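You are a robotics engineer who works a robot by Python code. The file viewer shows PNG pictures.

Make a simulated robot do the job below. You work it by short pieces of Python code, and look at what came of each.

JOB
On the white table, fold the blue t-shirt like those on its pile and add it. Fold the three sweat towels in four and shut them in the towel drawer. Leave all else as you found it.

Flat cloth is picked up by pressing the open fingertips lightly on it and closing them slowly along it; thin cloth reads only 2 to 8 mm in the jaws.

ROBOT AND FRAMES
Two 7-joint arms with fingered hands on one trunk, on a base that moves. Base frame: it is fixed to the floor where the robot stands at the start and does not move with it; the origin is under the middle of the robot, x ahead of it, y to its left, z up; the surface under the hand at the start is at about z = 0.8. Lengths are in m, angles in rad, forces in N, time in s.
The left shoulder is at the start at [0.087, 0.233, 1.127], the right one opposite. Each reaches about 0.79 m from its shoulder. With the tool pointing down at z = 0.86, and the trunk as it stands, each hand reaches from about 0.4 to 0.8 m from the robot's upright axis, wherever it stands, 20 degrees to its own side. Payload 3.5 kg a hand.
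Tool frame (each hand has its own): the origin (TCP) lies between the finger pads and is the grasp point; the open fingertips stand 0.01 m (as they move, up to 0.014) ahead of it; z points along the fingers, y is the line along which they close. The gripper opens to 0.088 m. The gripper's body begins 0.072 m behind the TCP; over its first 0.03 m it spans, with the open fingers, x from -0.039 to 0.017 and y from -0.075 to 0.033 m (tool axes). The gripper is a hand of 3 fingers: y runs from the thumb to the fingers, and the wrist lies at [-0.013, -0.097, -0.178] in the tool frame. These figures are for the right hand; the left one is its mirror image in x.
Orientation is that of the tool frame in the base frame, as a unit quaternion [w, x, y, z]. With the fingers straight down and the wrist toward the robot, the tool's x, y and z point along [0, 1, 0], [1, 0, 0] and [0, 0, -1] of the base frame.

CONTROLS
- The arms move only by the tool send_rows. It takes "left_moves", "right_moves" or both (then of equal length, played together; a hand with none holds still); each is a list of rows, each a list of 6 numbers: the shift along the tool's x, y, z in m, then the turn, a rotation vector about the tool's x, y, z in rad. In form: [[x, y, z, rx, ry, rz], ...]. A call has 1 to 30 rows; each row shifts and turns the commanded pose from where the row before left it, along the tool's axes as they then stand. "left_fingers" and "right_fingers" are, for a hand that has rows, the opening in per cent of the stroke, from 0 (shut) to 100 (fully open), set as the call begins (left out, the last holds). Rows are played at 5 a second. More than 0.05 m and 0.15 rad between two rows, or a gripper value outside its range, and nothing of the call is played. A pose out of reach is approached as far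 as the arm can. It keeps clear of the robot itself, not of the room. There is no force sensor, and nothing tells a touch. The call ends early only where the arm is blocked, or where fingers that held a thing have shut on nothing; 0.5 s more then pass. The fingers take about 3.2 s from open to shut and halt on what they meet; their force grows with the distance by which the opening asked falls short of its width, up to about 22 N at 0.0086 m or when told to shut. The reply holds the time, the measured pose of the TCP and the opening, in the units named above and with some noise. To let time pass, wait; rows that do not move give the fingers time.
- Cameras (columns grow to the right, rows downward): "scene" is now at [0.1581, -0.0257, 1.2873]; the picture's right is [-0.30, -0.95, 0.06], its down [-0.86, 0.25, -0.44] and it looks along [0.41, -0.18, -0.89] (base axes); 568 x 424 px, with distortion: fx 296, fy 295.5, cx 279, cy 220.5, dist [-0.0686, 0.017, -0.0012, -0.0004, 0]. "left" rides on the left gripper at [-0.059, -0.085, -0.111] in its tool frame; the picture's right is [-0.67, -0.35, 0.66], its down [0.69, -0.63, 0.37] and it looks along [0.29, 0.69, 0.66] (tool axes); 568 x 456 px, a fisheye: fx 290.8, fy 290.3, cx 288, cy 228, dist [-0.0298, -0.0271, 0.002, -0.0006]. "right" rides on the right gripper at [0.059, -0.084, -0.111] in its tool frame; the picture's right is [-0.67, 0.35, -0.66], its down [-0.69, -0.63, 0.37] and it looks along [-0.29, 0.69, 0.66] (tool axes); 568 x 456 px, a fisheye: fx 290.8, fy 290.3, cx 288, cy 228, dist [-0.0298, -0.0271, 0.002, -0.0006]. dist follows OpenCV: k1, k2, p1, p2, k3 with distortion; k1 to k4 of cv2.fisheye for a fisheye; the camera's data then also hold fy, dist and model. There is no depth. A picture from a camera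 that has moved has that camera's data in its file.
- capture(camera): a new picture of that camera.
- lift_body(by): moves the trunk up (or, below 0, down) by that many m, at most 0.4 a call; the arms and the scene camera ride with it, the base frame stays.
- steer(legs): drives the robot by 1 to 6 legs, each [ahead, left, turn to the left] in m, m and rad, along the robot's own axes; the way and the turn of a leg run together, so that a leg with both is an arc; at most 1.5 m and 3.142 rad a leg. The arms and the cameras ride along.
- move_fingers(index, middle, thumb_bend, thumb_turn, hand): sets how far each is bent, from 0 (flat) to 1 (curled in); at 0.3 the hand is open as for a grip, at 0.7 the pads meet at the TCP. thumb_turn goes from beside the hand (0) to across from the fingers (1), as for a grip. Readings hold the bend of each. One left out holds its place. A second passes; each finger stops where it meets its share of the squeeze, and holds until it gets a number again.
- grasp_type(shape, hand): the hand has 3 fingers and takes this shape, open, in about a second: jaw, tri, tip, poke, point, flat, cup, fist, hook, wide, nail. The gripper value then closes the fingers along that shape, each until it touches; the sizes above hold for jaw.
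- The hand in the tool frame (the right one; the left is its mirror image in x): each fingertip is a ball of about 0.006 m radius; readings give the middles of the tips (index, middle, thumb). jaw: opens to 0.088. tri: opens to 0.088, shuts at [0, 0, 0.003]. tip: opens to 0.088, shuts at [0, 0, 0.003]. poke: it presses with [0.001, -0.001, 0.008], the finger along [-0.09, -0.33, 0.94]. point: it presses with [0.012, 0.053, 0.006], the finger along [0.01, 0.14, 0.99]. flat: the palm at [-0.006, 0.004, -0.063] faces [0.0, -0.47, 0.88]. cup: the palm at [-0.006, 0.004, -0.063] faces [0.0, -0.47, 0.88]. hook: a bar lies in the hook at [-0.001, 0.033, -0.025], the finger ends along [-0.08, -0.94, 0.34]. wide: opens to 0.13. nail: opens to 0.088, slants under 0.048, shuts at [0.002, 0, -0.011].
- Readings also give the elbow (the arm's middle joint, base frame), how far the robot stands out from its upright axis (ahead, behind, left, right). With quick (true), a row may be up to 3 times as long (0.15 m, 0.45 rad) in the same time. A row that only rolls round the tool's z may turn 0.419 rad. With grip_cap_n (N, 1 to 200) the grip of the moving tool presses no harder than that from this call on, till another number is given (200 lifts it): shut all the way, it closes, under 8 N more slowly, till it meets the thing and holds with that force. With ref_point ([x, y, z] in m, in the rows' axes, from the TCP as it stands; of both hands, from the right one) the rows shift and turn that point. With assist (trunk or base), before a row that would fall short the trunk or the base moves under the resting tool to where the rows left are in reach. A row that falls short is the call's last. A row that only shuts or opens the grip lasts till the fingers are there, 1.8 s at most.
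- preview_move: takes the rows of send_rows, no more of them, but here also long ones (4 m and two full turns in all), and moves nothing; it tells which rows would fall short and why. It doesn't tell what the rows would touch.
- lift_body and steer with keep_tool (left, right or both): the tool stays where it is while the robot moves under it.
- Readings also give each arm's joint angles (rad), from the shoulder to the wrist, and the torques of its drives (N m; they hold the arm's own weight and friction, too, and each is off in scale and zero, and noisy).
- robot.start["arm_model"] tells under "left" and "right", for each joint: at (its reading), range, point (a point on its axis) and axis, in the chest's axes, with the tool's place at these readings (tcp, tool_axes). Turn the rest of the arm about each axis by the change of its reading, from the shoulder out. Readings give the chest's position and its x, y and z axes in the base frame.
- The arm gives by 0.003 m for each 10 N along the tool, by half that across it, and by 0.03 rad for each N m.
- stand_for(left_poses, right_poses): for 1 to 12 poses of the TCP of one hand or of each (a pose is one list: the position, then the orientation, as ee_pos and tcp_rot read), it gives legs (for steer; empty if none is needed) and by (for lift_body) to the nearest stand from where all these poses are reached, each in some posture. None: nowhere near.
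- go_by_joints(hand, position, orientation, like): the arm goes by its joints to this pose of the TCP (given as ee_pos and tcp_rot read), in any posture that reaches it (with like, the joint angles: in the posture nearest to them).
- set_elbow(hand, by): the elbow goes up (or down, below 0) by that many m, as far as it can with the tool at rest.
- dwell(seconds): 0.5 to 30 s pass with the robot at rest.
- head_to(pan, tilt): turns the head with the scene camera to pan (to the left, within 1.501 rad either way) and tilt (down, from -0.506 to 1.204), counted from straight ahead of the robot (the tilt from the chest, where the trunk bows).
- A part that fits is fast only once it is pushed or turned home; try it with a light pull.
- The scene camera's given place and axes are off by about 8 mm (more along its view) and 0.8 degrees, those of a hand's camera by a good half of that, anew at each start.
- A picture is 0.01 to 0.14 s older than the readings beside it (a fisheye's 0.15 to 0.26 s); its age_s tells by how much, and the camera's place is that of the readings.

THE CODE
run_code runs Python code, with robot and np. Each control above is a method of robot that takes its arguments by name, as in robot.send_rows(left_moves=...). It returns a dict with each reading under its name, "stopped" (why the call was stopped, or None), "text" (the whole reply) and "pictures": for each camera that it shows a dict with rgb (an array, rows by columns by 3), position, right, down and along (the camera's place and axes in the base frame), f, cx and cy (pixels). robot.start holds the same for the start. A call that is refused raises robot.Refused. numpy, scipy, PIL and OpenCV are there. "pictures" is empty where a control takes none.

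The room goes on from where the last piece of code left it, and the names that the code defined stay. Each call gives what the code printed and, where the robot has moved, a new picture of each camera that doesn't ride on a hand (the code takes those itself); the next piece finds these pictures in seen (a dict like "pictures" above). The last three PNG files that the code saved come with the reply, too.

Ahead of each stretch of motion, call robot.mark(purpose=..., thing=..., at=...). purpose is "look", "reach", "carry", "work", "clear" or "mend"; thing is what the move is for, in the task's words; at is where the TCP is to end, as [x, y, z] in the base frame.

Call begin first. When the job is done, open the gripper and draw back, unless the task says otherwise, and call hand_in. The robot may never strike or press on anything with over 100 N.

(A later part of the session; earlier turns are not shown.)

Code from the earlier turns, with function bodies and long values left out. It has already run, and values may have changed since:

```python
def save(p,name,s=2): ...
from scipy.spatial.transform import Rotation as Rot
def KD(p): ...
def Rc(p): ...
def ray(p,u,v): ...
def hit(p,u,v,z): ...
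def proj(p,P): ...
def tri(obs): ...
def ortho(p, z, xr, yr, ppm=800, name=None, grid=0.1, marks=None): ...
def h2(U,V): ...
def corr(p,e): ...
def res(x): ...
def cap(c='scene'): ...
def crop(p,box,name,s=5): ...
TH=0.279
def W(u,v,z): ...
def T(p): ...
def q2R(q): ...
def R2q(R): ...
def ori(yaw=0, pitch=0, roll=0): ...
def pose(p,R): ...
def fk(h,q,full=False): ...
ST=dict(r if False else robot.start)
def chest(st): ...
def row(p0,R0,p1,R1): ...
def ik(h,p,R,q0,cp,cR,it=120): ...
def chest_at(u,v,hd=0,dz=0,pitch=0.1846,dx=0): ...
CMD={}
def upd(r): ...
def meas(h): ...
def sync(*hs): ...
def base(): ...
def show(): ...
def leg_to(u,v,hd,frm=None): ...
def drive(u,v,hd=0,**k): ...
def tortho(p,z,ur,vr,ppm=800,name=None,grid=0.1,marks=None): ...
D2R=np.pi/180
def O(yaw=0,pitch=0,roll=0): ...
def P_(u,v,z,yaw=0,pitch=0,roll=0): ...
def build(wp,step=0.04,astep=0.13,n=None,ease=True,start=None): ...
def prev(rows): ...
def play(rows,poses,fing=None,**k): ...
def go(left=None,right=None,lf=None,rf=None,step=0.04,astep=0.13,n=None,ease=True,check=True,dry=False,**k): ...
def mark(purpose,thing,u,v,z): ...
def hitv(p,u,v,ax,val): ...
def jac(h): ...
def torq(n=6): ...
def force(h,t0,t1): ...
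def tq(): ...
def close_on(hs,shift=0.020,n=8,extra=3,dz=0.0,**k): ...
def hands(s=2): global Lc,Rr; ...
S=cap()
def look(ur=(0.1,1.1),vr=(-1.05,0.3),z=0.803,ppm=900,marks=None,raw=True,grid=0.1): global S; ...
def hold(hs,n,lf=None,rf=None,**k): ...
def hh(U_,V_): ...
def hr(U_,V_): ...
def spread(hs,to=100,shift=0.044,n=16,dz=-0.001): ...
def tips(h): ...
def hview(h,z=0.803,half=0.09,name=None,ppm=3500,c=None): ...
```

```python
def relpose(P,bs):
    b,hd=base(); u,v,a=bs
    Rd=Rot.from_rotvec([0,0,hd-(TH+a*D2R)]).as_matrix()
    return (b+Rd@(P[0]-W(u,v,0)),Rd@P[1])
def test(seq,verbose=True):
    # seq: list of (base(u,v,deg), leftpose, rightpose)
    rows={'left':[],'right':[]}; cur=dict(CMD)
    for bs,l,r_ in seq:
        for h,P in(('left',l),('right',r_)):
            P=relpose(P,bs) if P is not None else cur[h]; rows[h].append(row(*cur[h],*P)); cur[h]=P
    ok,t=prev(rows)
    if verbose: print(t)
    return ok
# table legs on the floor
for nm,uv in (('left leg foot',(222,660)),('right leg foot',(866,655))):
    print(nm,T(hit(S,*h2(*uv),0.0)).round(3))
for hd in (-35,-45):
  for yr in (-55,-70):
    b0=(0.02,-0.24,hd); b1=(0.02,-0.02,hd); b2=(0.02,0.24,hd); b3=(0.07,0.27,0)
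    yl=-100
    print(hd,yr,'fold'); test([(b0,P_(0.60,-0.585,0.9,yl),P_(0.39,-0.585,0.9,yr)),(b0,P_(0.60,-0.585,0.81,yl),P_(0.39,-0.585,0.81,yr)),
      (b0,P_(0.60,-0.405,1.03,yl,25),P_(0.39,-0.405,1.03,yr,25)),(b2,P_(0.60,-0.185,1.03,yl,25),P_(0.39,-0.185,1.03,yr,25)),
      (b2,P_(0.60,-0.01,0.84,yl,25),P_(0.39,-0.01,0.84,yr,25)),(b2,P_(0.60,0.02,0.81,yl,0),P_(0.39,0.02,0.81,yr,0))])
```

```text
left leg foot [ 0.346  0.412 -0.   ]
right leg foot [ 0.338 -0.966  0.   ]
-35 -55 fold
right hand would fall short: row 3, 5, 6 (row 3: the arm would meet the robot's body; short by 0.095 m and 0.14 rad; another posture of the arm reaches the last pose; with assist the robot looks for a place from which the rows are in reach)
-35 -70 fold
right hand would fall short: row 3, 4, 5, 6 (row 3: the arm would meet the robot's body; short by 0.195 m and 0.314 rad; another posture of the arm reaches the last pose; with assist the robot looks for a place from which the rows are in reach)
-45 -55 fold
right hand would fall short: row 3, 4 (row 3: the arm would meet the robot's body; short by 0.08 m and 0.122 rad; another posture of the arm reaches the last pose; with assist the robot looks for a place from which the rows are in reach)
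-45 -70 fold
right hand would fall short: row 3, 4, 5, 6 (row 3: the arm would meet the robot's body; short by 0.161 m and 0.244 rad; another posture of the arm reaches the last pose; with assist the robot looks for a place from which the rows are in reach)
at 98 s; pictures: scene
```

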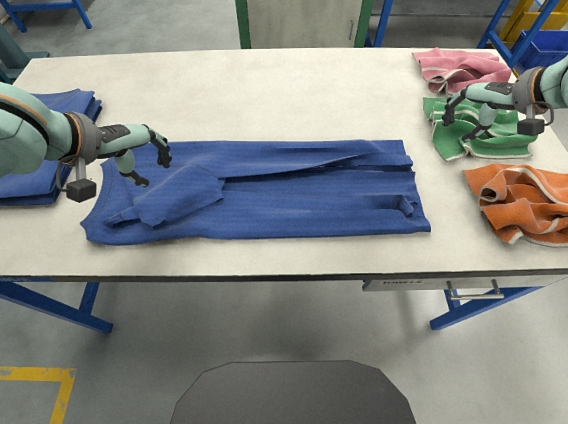

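```python
import itertools
for hd,ub,v0,yr,yl in itertools.product((-45,-55),(0.0,-0.05),(-0.2,-0.26),(-50,-62),(-85,)):
    b0=(ub,v0,hd); b2=(ub,0.27,hd)
    rows=[(b0,P_(0.60,-0.585,0.9,yl),P_(0.39,-0.585,0.9,yr)),(b0,P_(0.60,-0.585,0.81,yl),P_(0.39,-0.585,0.81,yr)),
      (b0,P_(0.60,-0.45,1.03,yl,15),P_(0.39,-0.45,1.03,yr,15)),(b2,P_(0.60,-0.2,1.03,yl,20),P_(0.39,-0.2,1.03,yr,20)),
      (b2,P_(0.60,-0.03,0.84,yl,20),P_(0.39,-0.03,0.84,yr,20)),(b2,P_(0.60,0.0,0.81,yl,0),P_(0.39,0.0,0.81,yr,0))]
    print(hd,ub,v0,yr,yl,end=' : '); 
    import io,contextlib
    f=io.StringIO()
    with contextlib.redirect_stdout(f): test(rows)
    print(' | '.join(l[:110] for l in f.getvalue().strip().split('\n')))
```

```text
-45 0.0 -0.2 -50 -85 : every row is in reach
-45 0.0 -0.2 -62 -85 : every row is in reach
-45 0.0 -0.26 -50 -85 : every row is in reach
-45 0.0 -0.26 -62 -85 : right hand would fall short: row 3 (row 3: the arm would meet the robot's body; short by 0.02 m and 0.017 rad;
-45 -0.05 -0.2 -50 -85 : left hand would fall short: row 2, 4 (row 2: the arm is stretched; short by 0.01 m and 0.0 rad; another postur
-45 -0.05 -0.2 -62 -85 : left hand would fall short: row 2, 4 (row 2: the arm is stretched; short by 0.01 m and 0.0 rad; another postur
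-45 -0.05 -0.26 -50 -85 : left hand would fall short: row 4 (row 4: the arm is stretched; short by 0.009 m and 0.0 rad; another posture 
-45 -0.05 -0.26 -62 -85 : left hand would fall short: row 4 (row 4: the arm is stretched; short by 0.009 m and 0.0 rad; another posture  | right hand would fall short: row 3 (row 3: the arm would meet the robot's body; short by 0.011 m and 0.017 rad
-55 0.0 -0.2 -50 -85 : every row is in reach
-55 0.0 -0.2 -62 -85 : every row is in reach
-55 0.0 -0.26 -50 -85 : right hand would fall short: row 3 (row 3: the arm would meet the robot's body; short by 0.011 m and 0.017 rad
-55 0.0 -0.26 -62 -85 : right hand would fall short: row 3 (row 3: the arm would meet the robot's body; short by 0.054 m and 0.052 rad
-55 -0.05 -0.2 -50 -85 : every row is in reach
-55 -0.05 -0.2 -62 -85 : right hand would fall short: row 3 (row 3: the arm would meet the robot's body; short by 0.043 m and 0.035 rad
-55 -0.05 -0.26 -50 -85 : right hand would fall short: row 3 (row 3: the arm would meet the robot's body; short by 0.074 m and 0.07 rad;
-55 -0.05 -0.26 -62 -85 : right hand would fall short: row 3, 4 (row 3: the arm would meet the robot's body; short by 0.138 m and 0.157
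at 98 s; pictures: scene
```

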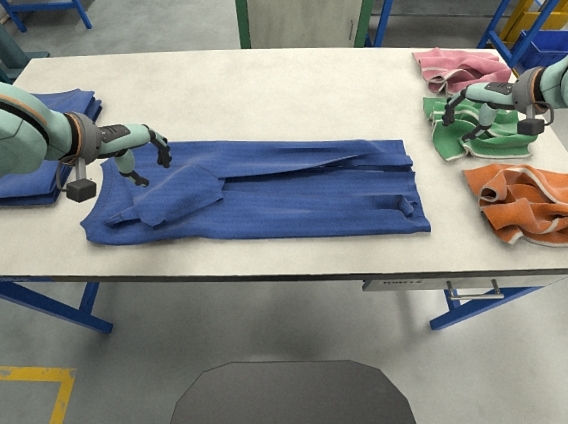

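```python
mark('reach','blue t-shirt, hem corners',0.50,-0.575,0.835)
drive(0.0,-0.205,-45*D2R); show()
upd(robot.head_to(pan=0.25,tilt=0.80))
Lw=[P_(0.57,-0.54,0.89,-88),P_(0.596,-0.572,0.84,-90)]; Rw=[P_(0.35,-0.63,0.905,-55),P_(0.399,-0.573,0.85,-68)]
go(left=Lw,right=Rw,lf=56,rf=56); show()
look(ur=(0.25,0.85),vr=(-0.75,0.2),ppm=1200,z=0.808,raw=False); hview('left',0.806); hview('right',0.806);
```

```text
t 100.5 base [-0.    -0.208] -0.779 chest [ 0.02  -0.227  1.115] pitch 0.184
  left [ 0.4849 -0.3869  0.9307] cmd [ 0.4849 -0.3869  0.9307] w 0.0306 z [ 0.01 -0.08 -1.  ] y [ 0.17 -0.98  0.08] elb [0.5  0.01 1.06] q [ 0.74  1.31 -0.46  2.24  1.52 -1.25  0.77]
  right [ 0.1821 -0.8325  0.9201] cmd [ 0.1821 -0.8325  0.9201] w 0.032 z [ 0.08 -0.02 -1.  ] y [ 0.96 -0.26  0.09] elb [-0.2  -0.72  1.05] q [ 0.78  1.27 -0.46  1.74  1.69 -1.16  0.33]
t 104.9 base [-0.    -0.208] -0.779 chest [ 0.022 -0.228  1.115] pitch 0.185
  left [ 0.5963 -0.5719  0.8398] cmd [ 0.596 -0.572  0.84 ] w 0.0476 z [-0. -0. -1.] y [ 0. -1.  0.] elb [ 0.49 -0.21  1.01] q [ 1.19  0.64 -0.68  1.02  1.6  -1.23 -0.05]
  right [ 0.3981 -0.5728  0.8496] cmd [ 0.399 -0.573  0.85 ] w 0.0484 z [-0.  0. -1.] y [ 0.38 -0.93 -0.  ] elb [ 0.1  -0.63  1.01] q [ 1.37  0.32 -1.13  1.53  1.36 -2.25  2.51]
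at 105 s; pictures: scene, o.png, l.png, r.png
```

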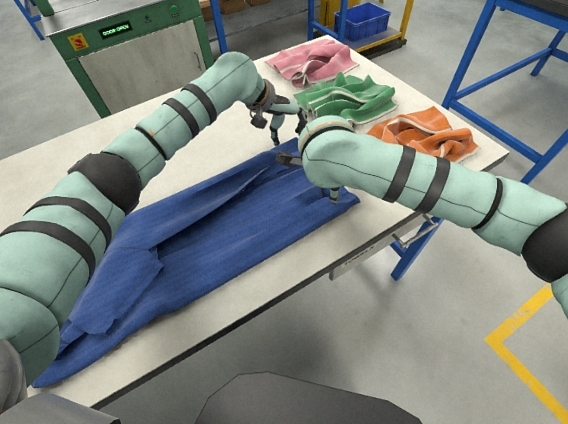

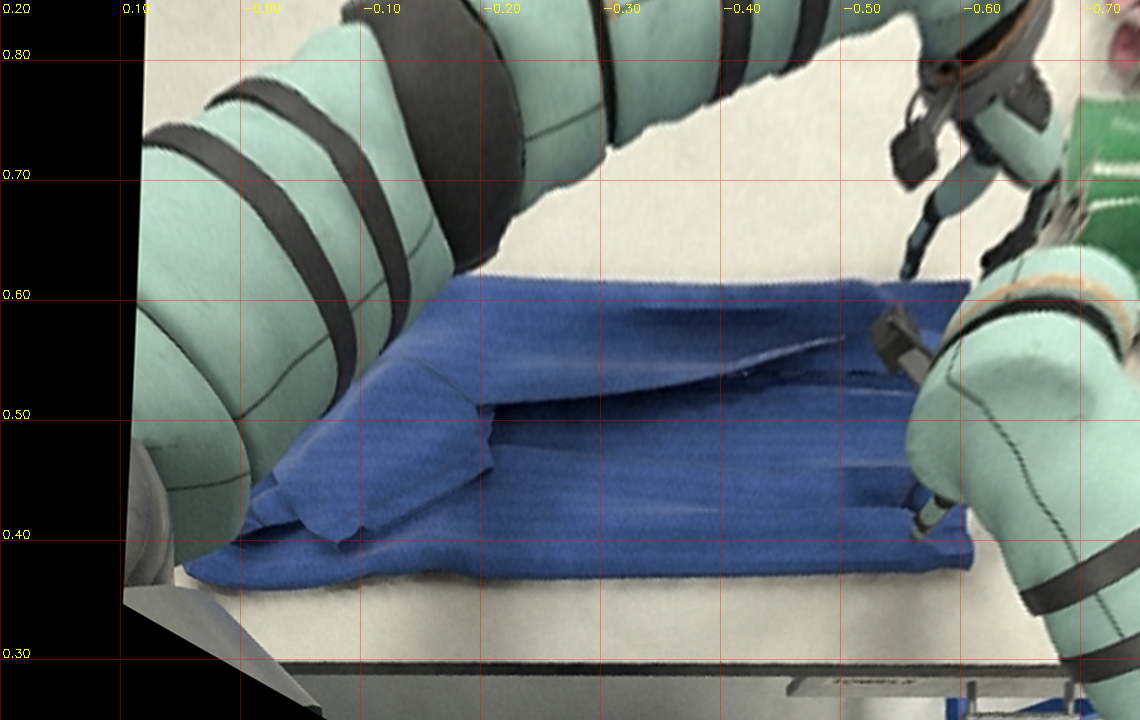

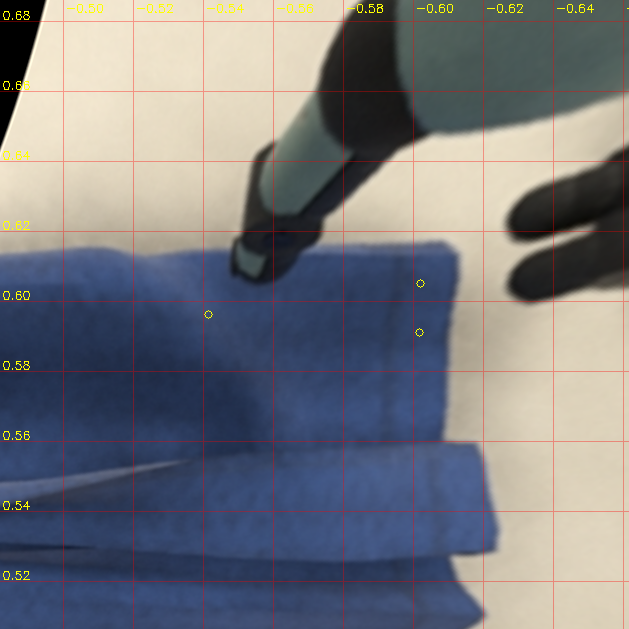

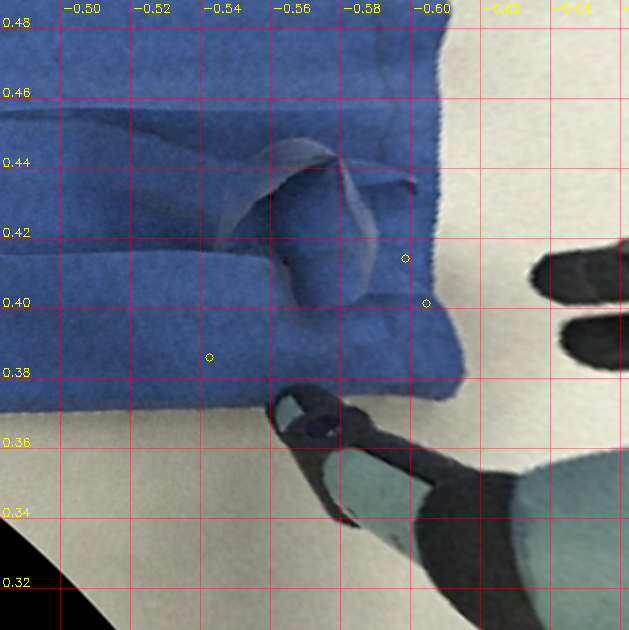

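```python
sync(); t0=tq()
go(left=[P_(0.597,-0.569,0.8095,-90,1)],right=[P_(0.398,-0.568,0.8095,-69,1)],n=4,check=False)
print({h:force(h,t0,tq()).round(1) for h in t0},ST['left_ee_pos'][2],ST['right_ee_pos'][2])
close_on(['left','right'],shift=-0.016,n=9,extra=3,grip_cap_n=13)
print({h:force(h,t0,tq()).round(1) for h in t0}); print(ST['left_fingertips'],ST['right_fingertips'])
mark('work','blue t-shirt, fold hem up to the collar',0.50,-0.535,0.86)
go(left=[P_(0.599,-0.535,0.86,-90,5)],right=[P_(0.390,-0.535,0.86,-68,5)],n=4); show(); print(ST['left_fingertips'],ST['right_fingertips'])
hands()
```

```text
{'left': array([-0.8,  0.6,  8.5]), 'right': array([-0.1, -1.1,  8.7])} 0.8137 0.8127
{'left': array([ 0.6, -1.4,  7.8]), 'right': array([ 2.1,  1.3, 10.6])}
[[-0.0097, 0.0008, 0.0033], [0.0091, 0.0043, 0.0029], [-0.0007, -0.0135, 0.0026]] [[0.0014, 0.0036, 0.0036], [-0.0083, 0.0054, 0.0022], [-0.0007, -0.0115, 0.0029]]
t 110.5 base [-0.    -0.208] -0.779 chest [ 0.022 -0.227  1.115] pitch 0.185
  left [ 0.5986 -0.5344  0.8605] cmd [ 0.599 -0.535  0.86 ] w 0.0 z [ 0.   -0.09 -1.  ] y [-0.   -1.    0.09] elb [ 0.5  -0.16  1.  ] q [ 1.07  0.78 -0.62  1.27  1.63 -1.21 -0.01]
  right [ 0.3909 -0.5353  0.8593] cmd [ 0.39  -0.535  0.86 ] w 0.0008 z [ 0.03 -0.08 -1.  ] y [ 0.37 -0.92  0.09] elb [ 0.11 -0.61  1.01] q [ 1.36  0.25 -1.16  1.62  1.43 -2.49  2.76]
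[[-0.0077, 0.0018, 0.0031], [0.0095, 0.0052, 0.0024], [-0.0007, -0.0121, 0.0026]] [[0.0007, 0.005, 0.0041], [-0.0083, 0.0054, 0.0022], [-0.0007, -0.0115, 0.0029]]
at 111 s; pictures: scene, h.png
```

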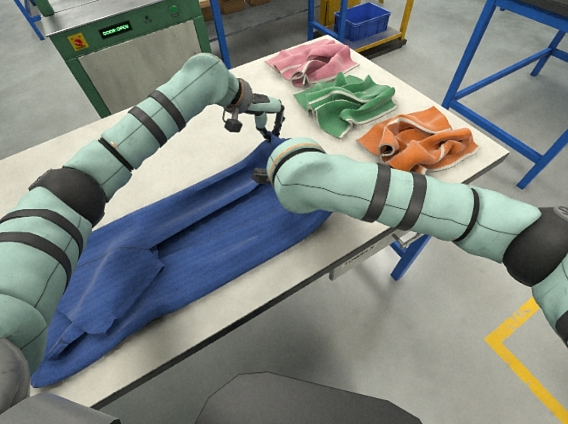

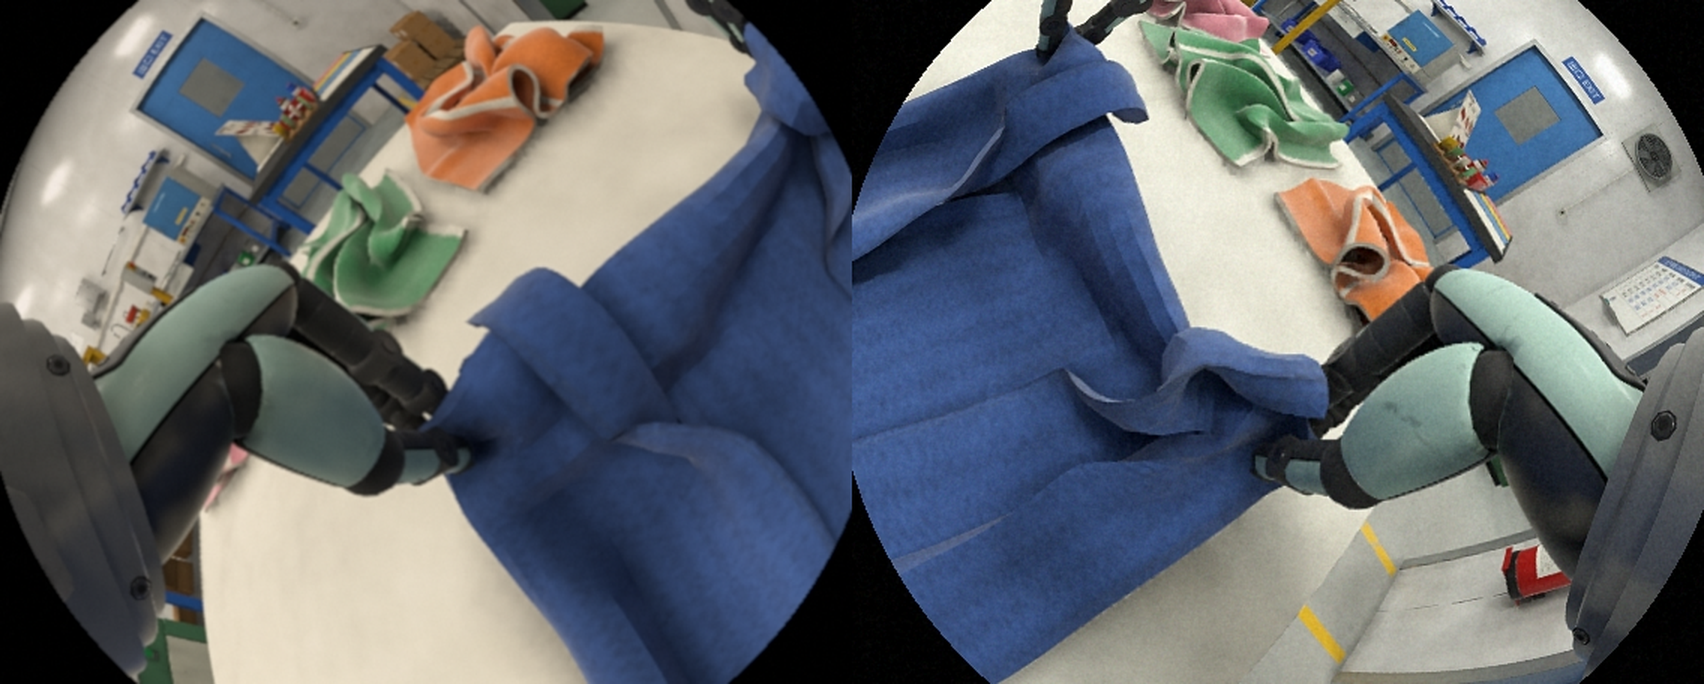

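```python
Lw=[P_(0.604,-0.50,0.925,-90,10),P_(0.607,-0.445,1.0,-90,15)]; Rw=[P_(0.386,-0.50,0.925,-63,10),P_(0.384,-0.445,1.0,-58,15)]
go(left=Lw,right=Rw,step=0.03); show()
b,hd=base(); drive(0.0,T(b)[1]+0.26,-45*D2R); show()
hands(); look(ur=(0.25,0.85),vr=(-0.6,0.35),ppm=1200,z=0.808);
```

```text
t 112.7 base [-0.    -0.208] -0.779 chest [ 0.021 -0.226  1.117] pitch 0.182
  left [ 0.6063 -0.445   1.0003] cmd [ 0.607 -0.445  1.   ] w 0.0 z [-0.   -0.25 -0.97] y [-0.   -0.97  0.25] elb [ 0.52 -0.05  1.05] q [ 0.96  1.14 -0.39  1.63  1.92 -1.26  0.07]
  right [ 0.3846 -0.4444  0.9989] cmd [ 0.384 -0.445  1.   ] w 0.0006 z [ 0.14 -0.22 -0.97] y [ 0.51 -0.82  0.26] elb [ 0.15 -0.56  1.23] q [ 2.13  0.26 -1.52  1.8   1.91 -2.22  2.98]
t 115.2 base [-0.002  0.049] -0.786 chest [0.02  0.031 1.117] pitch 0.182
  left [ 0.6047 -0.1907  1.0002] cmd [ 0.6047 -0.1907  1.0002] w 0.0 z [ 0.   -0.25 -0.97] y [-0.01 -0.97  0.25] elb [0.52 0.2  1.05] q [ 0.96  1.14 -0.38  1.63  1.92 -1.26  0.06]
  right [ 0.3825 -0.1892  0.9989] cmd [ 0.3825 -0.1892  0.9989] w 0.0006 z [ 0.14 -0.22 -0.96] y [ 0.51 -0.82  0.26] elb [ 0.15 -0.31  1.23] q [ 2.13  0.27 -1.52  1.8   1.9  -2.22  2.98]
at 115 s; pictures: scene, h.png, s.png, o.png
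```

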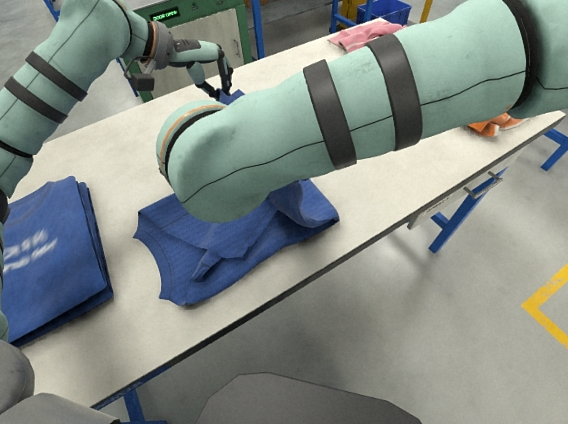

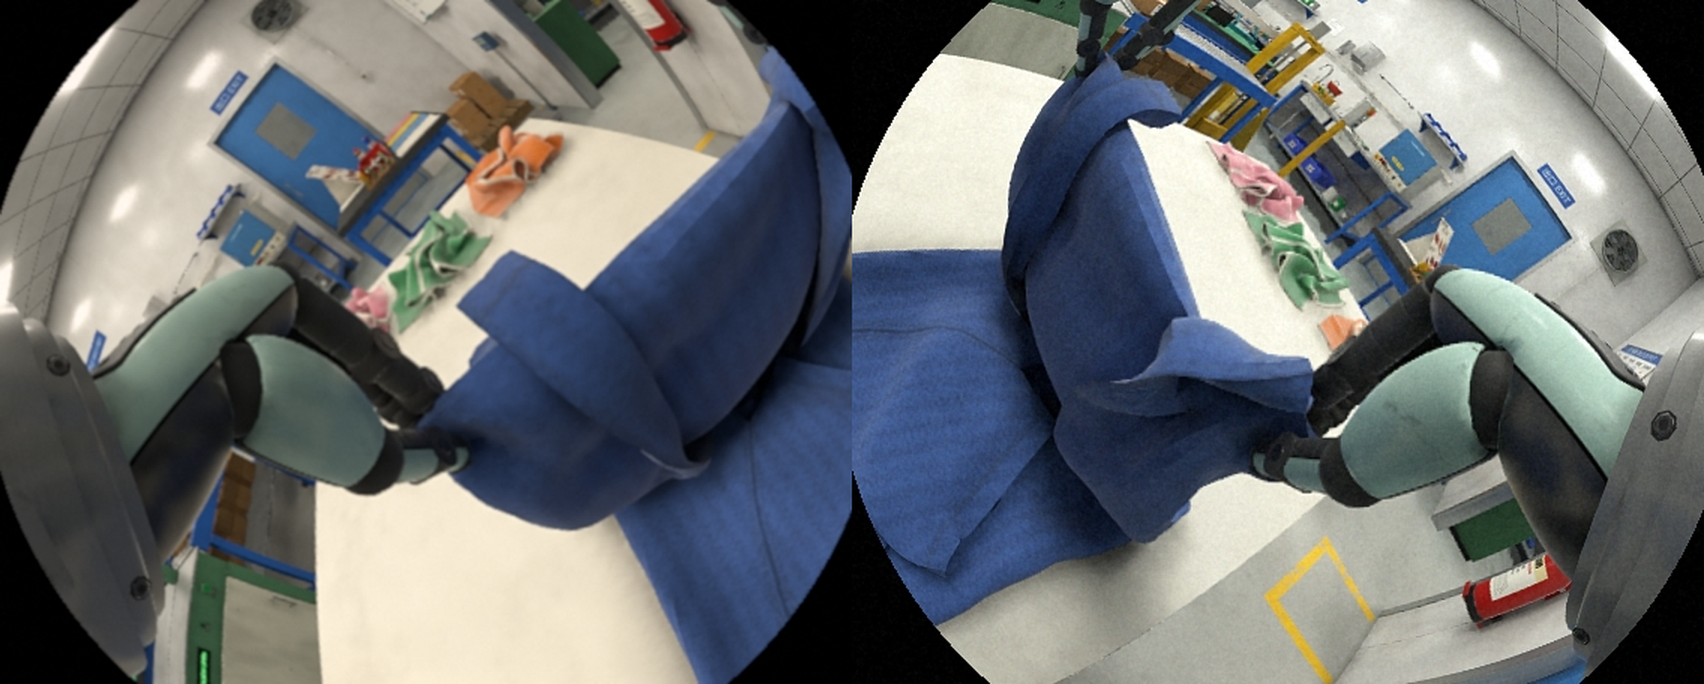

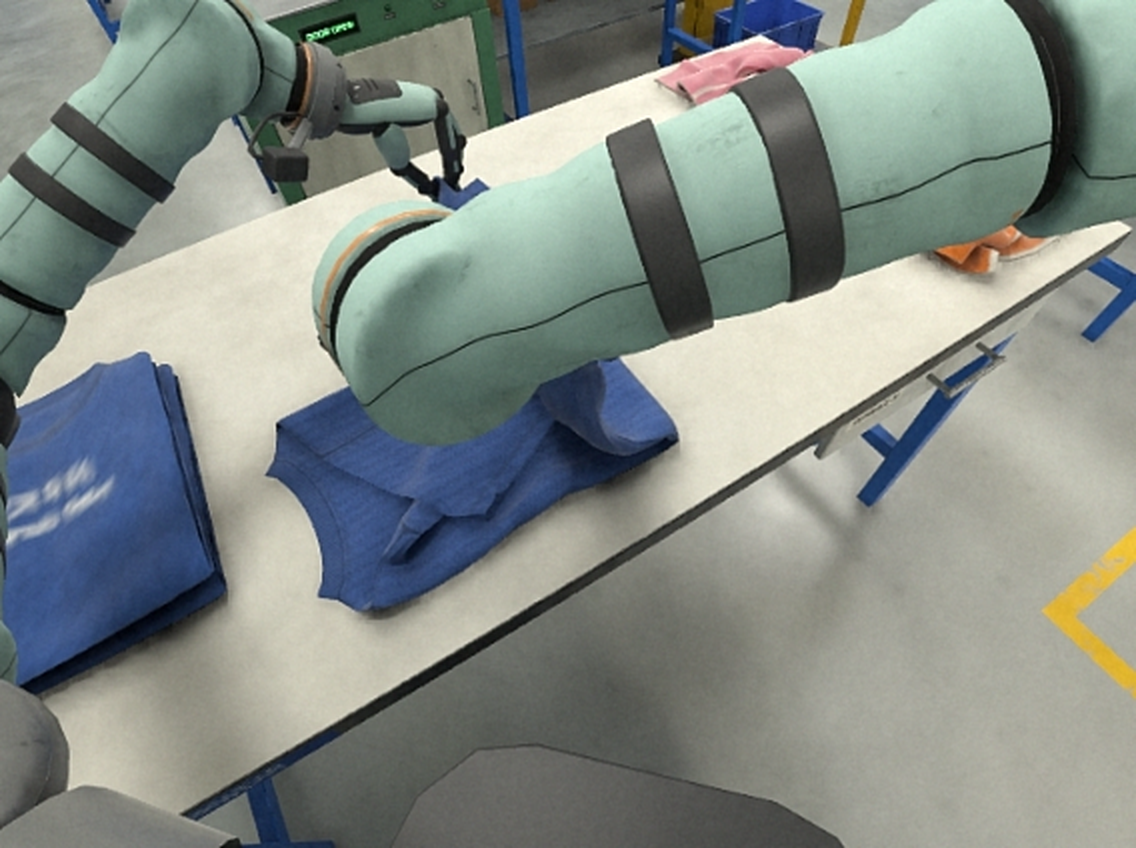

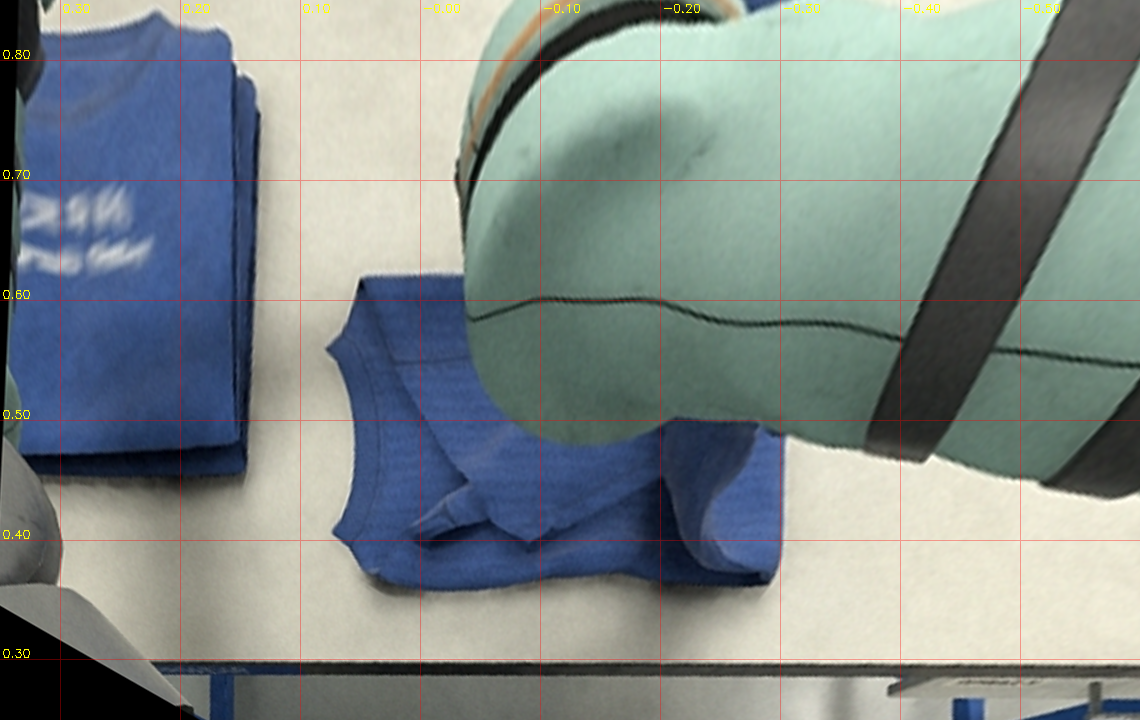

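```python
drive(0.0,0.255,-45*D2R,keep_tool='both'); show()
upd(robot.head_to(pan=0.2,tilt=0.85))
Lw=[P_(0.608,-0.125,0.935,-90,20),P_(0.609,-0.065,0.875,-90,24)]; Rw=[P_(0.382,-0.125,0.935,-62,20),P_(0.381,-0.065,0.875,-64,24)]
go(left=Lw,right=Rw,step=0.025); show()
hands(); look(ur=(0.25,0.85),vr=(-0.5,0.45),ppm=1200,z=0.812);
```

```text
t 120.2 base [0.002 0.26 ] -0.785 chest [0.018 0.237 1.116] pitch 0.184
  left [ 0.6011 -0.1907  1.    ] cmd [ 0.6011 -0.1907  1.    ] w 0.0 z [-0.   -0.26 -0.97] y [-0.01 -0.97  0.26] elb [0.47 0.2  1.09] q [ 1.48  0.56 -0.58  0.79  1.7  -1.21 -0.15]
  right [ 0.3787 -0.1887  0.9989] cmd [ 0.3787 -0.1887  0.9989] w 0.0006 z [ 0.13 -0.22 -0.97] y [ 0.5  -0.82  0.26] elb [ 0.05 -0.23  1.17] q [ 1.8   0.72 -1.39  1.8   1.43 -1.95  2.36]
t 123.8 base [0.002 0.26 ] -0.785 chest [0.018 0.238 1.116] pitch 0.182
  left [ 0.6086 -0.0634  0.8748] cmd [ 0.609 -0.065  0.875] w 0.0 z [ 0.   -0.41 -0.91] y [-0.   -0.91  0.41] elb [0.48 0.35 0.96] q [ 0.86  0.79 -0.41  1.36  1.7  -0.93 -0.34]
  right [ 0.3819 -0.0644  0.8749] cmd [ 0.381 -0.065  0.875] w 0.0005 z [ 0.18 -0.37 -0.91] y [ 0.4  -0.82  0.41] elb [ 0.12 -0.15  1.03] q [ 1.44  0.24 -1.39  1.72  1.38 -2.67  3.03]
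at 124 s; pictures: scene, h.png, s.png, o.png
```

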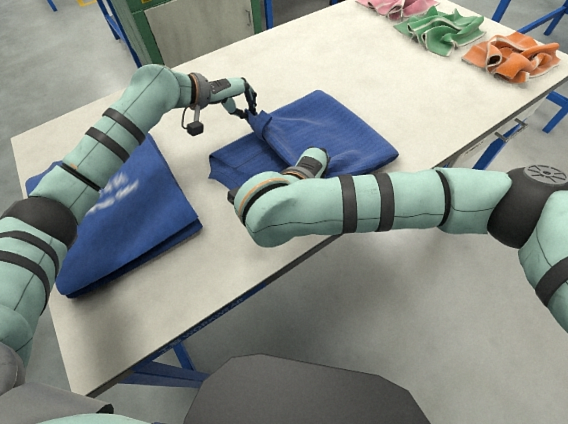

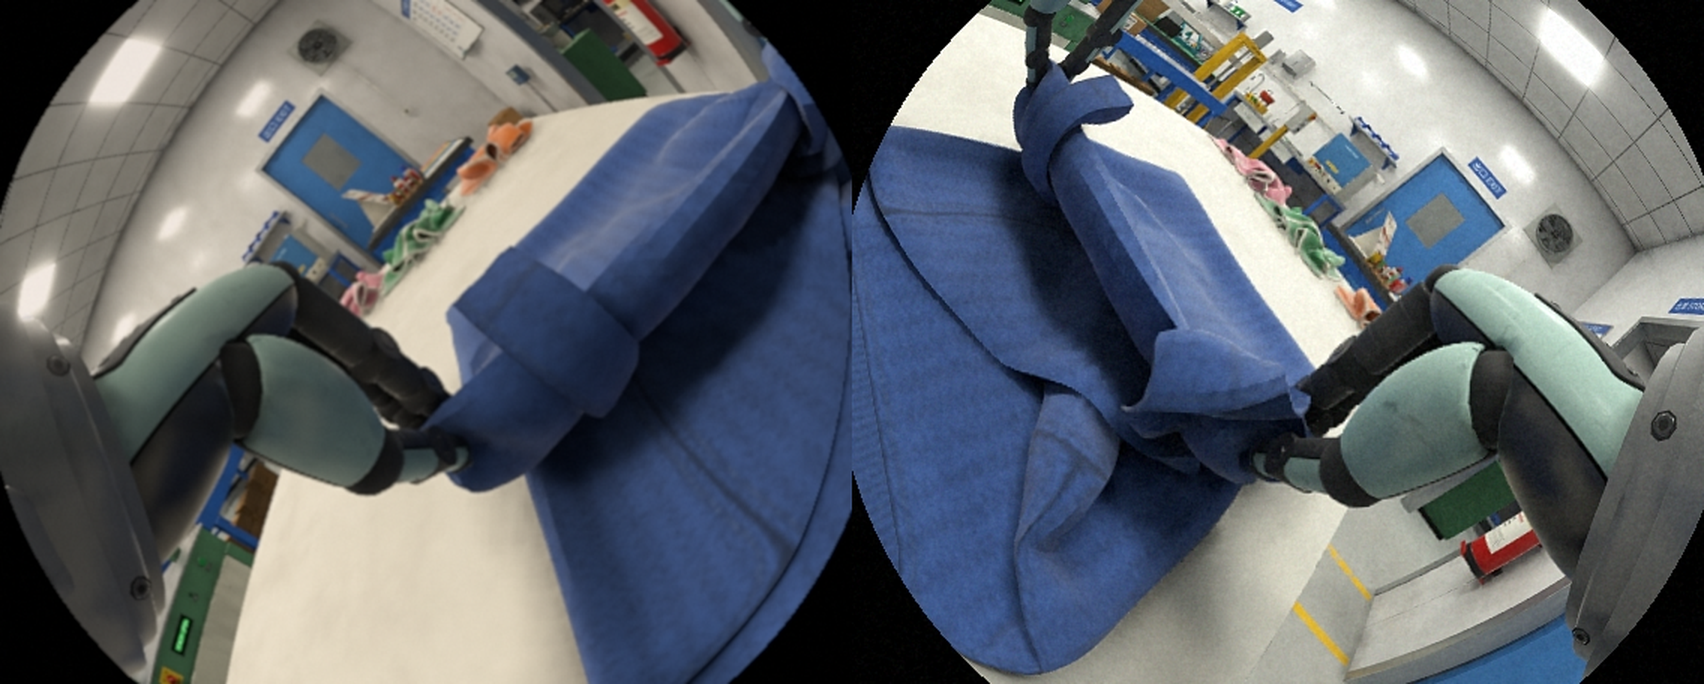

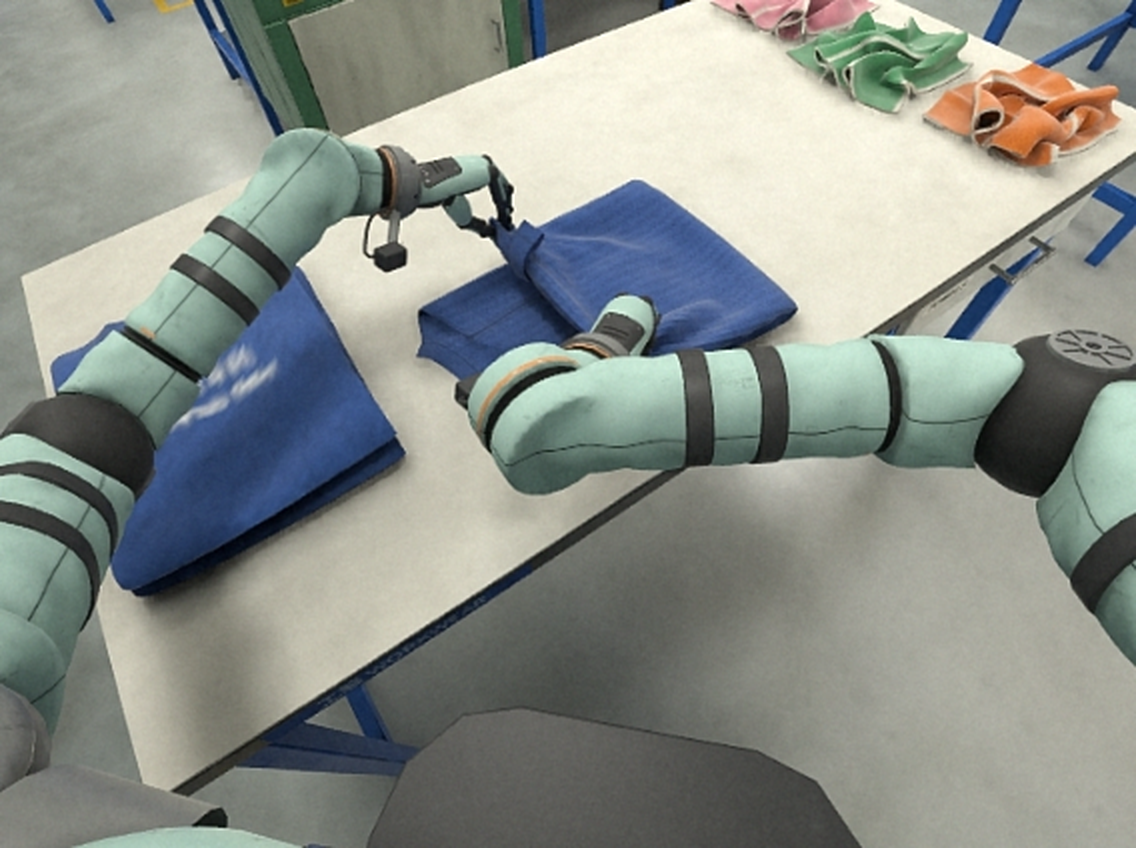

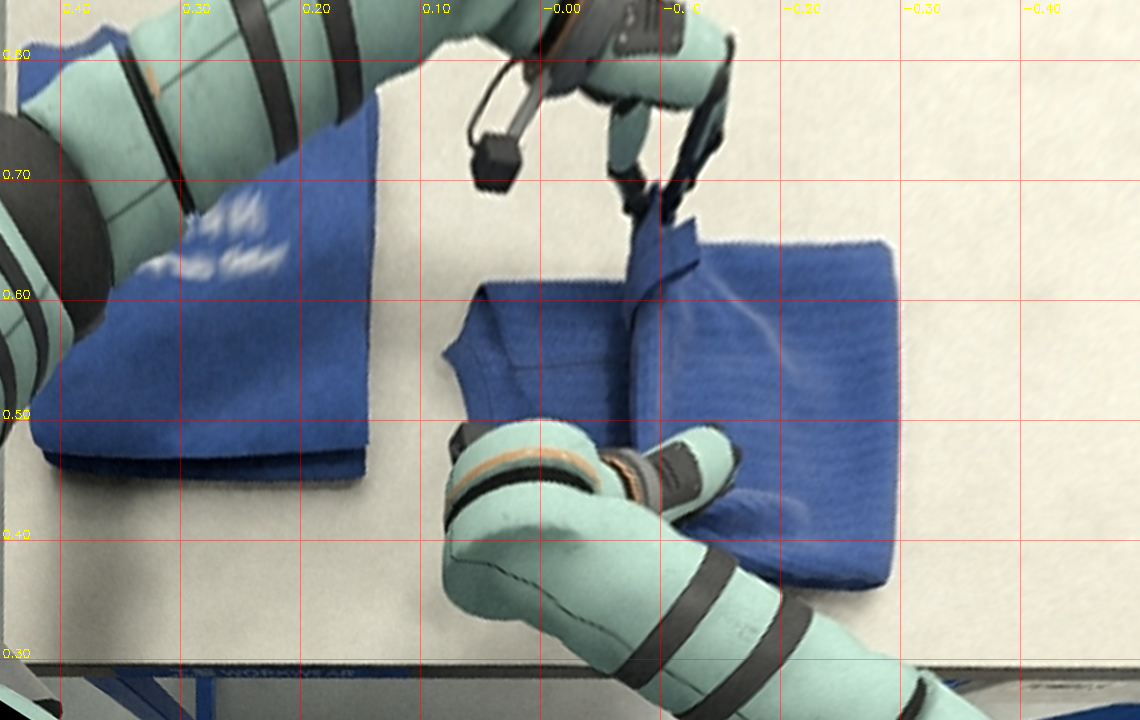

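```python
for yr,pr in((-60,20),(-55,20),(-50,18),(-45,15),(-45,8)):
    if go(left=[P_(0.607,-0.028,0.836,-90,26)],right=[P_(0.381,-0.028,0.838,yr,pr)],dry=True): break
print(yr,pr)
go(left=[P_(0.607,-0.028,0.836,-90,26)],right=[P_(0.381,-0.028,0.838,yr,pr)],step=0.02); show()
hands(); look(ur=(0.25,0.85),vr=(-0.5,0.45),ppm=1200,z=0.82,raw=False);
```

```text
2 every row is in reach
-60 20
t 125.2 base [0.002 0.26 ] -0.785 chest [0.018 0.238 1.116] pitch 0.182
  left [ 0.6067 -0.0267  0.837 ] cmd [ 0.607 -0.028  0.836] w 0.0 z [-0.   -0.44 -0.9 ] y [-0.   -0.9   0.44] elb [0.47 0.38 0.94] q [ 0.7   0.8  -0.34  1.41  1.75 -0.87 -0.49]
  right [ 0.3817 -0.0276  0.8374] cmd [ 0.381 -0.028  0.838] w 0.0005 z [ 0.17 -0.3  -0.94] y [ 0.47 -0.81  0.34] elb [ 0.12 -0.13  1.01] q [ 1.4   0.17 -1.44  1.69  1.27 -2.51  2.93]
at 125 s; pictures: scene, h.png, o.png
```

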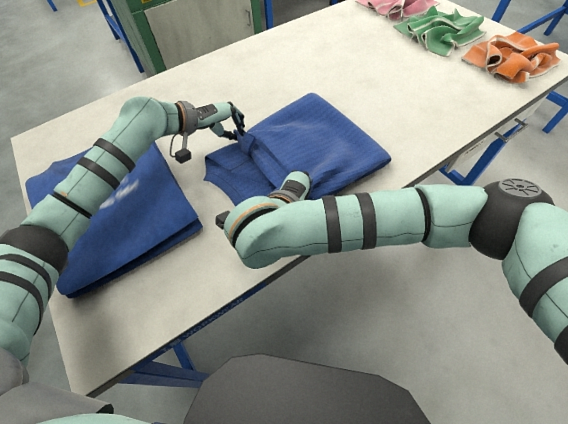

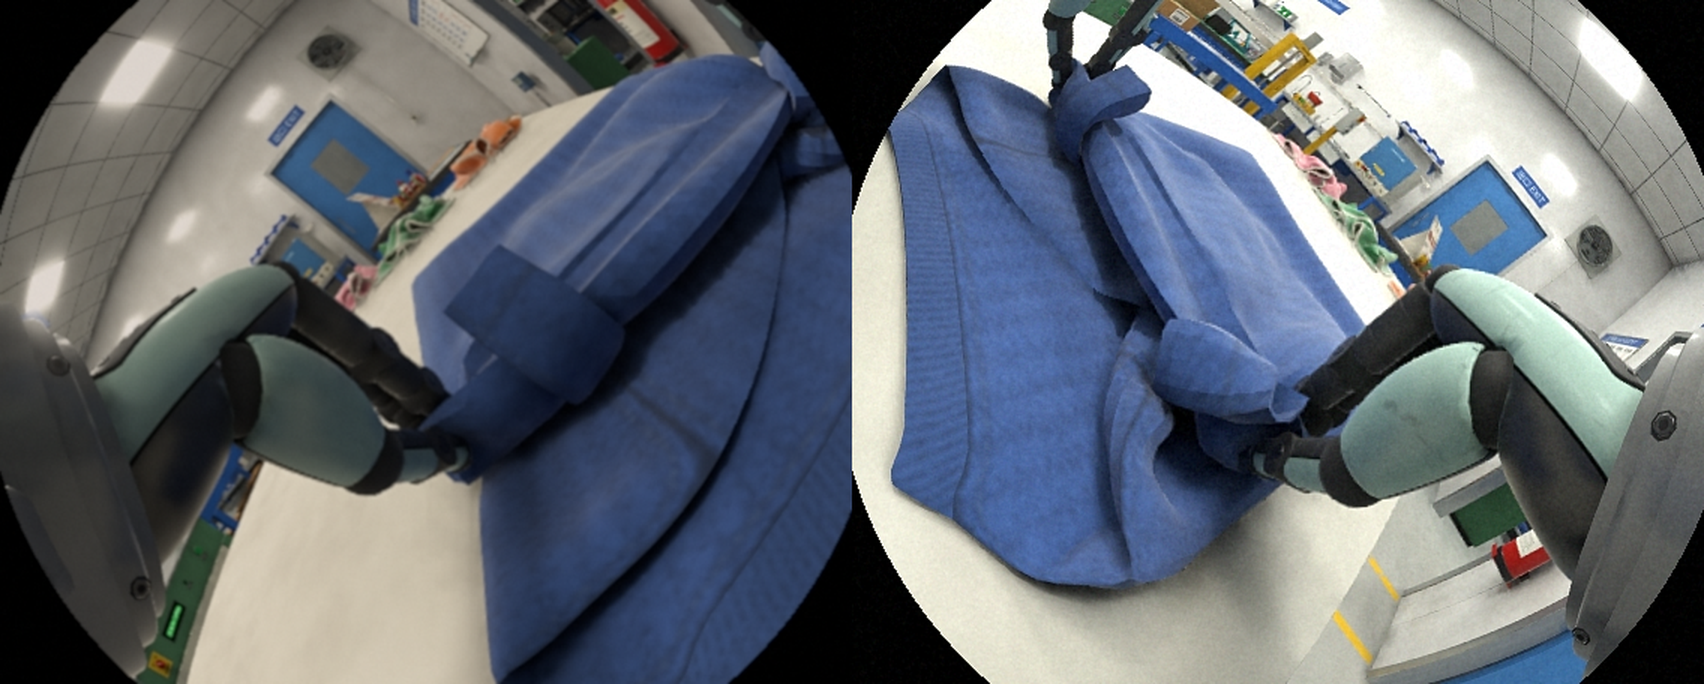

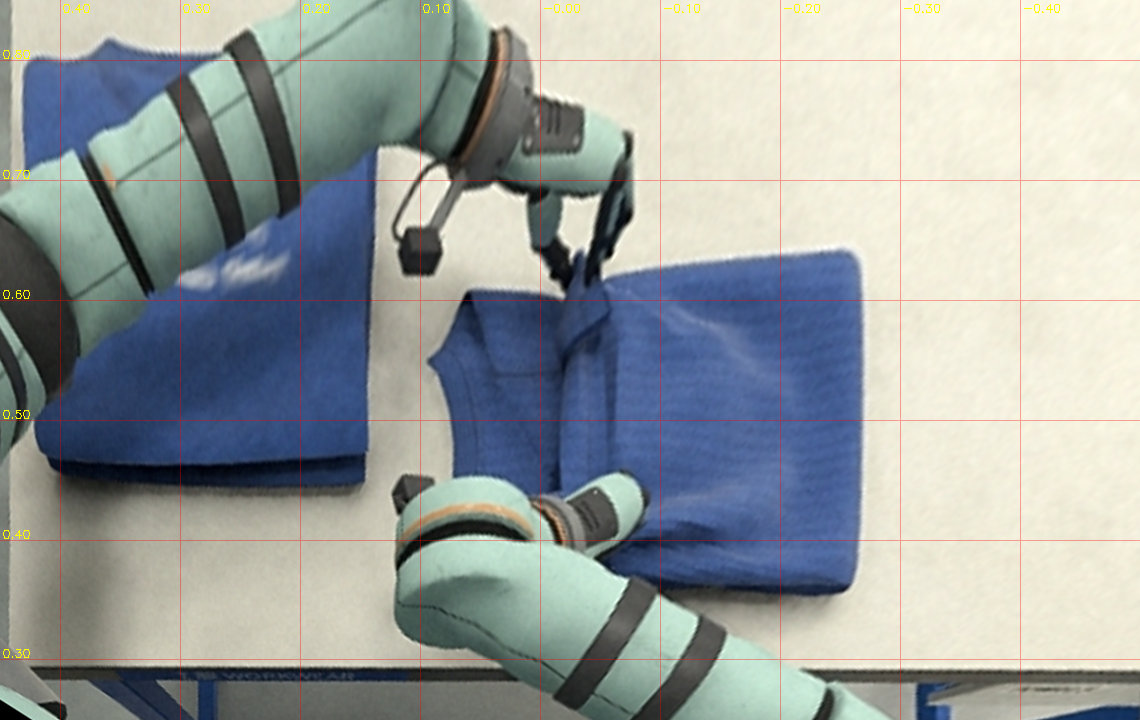

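```python
mark('clear','blue t-shirt, hem',0.5,0.02,0.89)
go(left=[P_(0.607,-0.028,0.845,-90,26)],right=[P_(0.381,-0.028,0.847,-60,20)],n=4,ease=False,lf=40,rf=40,check=False)
Lw=[P_(0.606,-0.005,0.868,-90,22),P_(0.60,0.012,0.895,-92,5)]; Rw=[P_(0.378,-0.01,0.87,-57,16),P_(0.385,0.008,0.897,-52,3)]
go(left=Lw,right=Rw,lf=80,rf=80,step=0.02); show()
hands(); look(ur=(0.25,0.85),vr=(-0.5,0.45),ppm=1200,z=0.82);
```

```text
t 128.2 base [0.002 0.26 ] -0.785 chest [0.018 0.238 1.116] pitch 0.183
  left [0.6002 0.013  0.8949] cmd [0.6   0.012 0.895] w 0.0697 z [-0.   -0.09 -1.  ] y [-0.04 -1.    0.09] elb [0.51 0.39 1.02] q [ 0.92  1.03 -0.52  1.54  1.81 -1.26 -0.01]
  right [0.3854 0.0085 0.8965] cmd [0.385 0.008 0.897] w 0.0722 z [ 0.04 -0.05 -1.  ] y [ 0.62 -0.78  0.06] elb [ 0.13 -0.14  1.05] q [ 1.53  0.22 -1.24  1.75  1.53 -2.36  2.68]
at 128 s; pictures: scene, h.png, s.png, o.png
```

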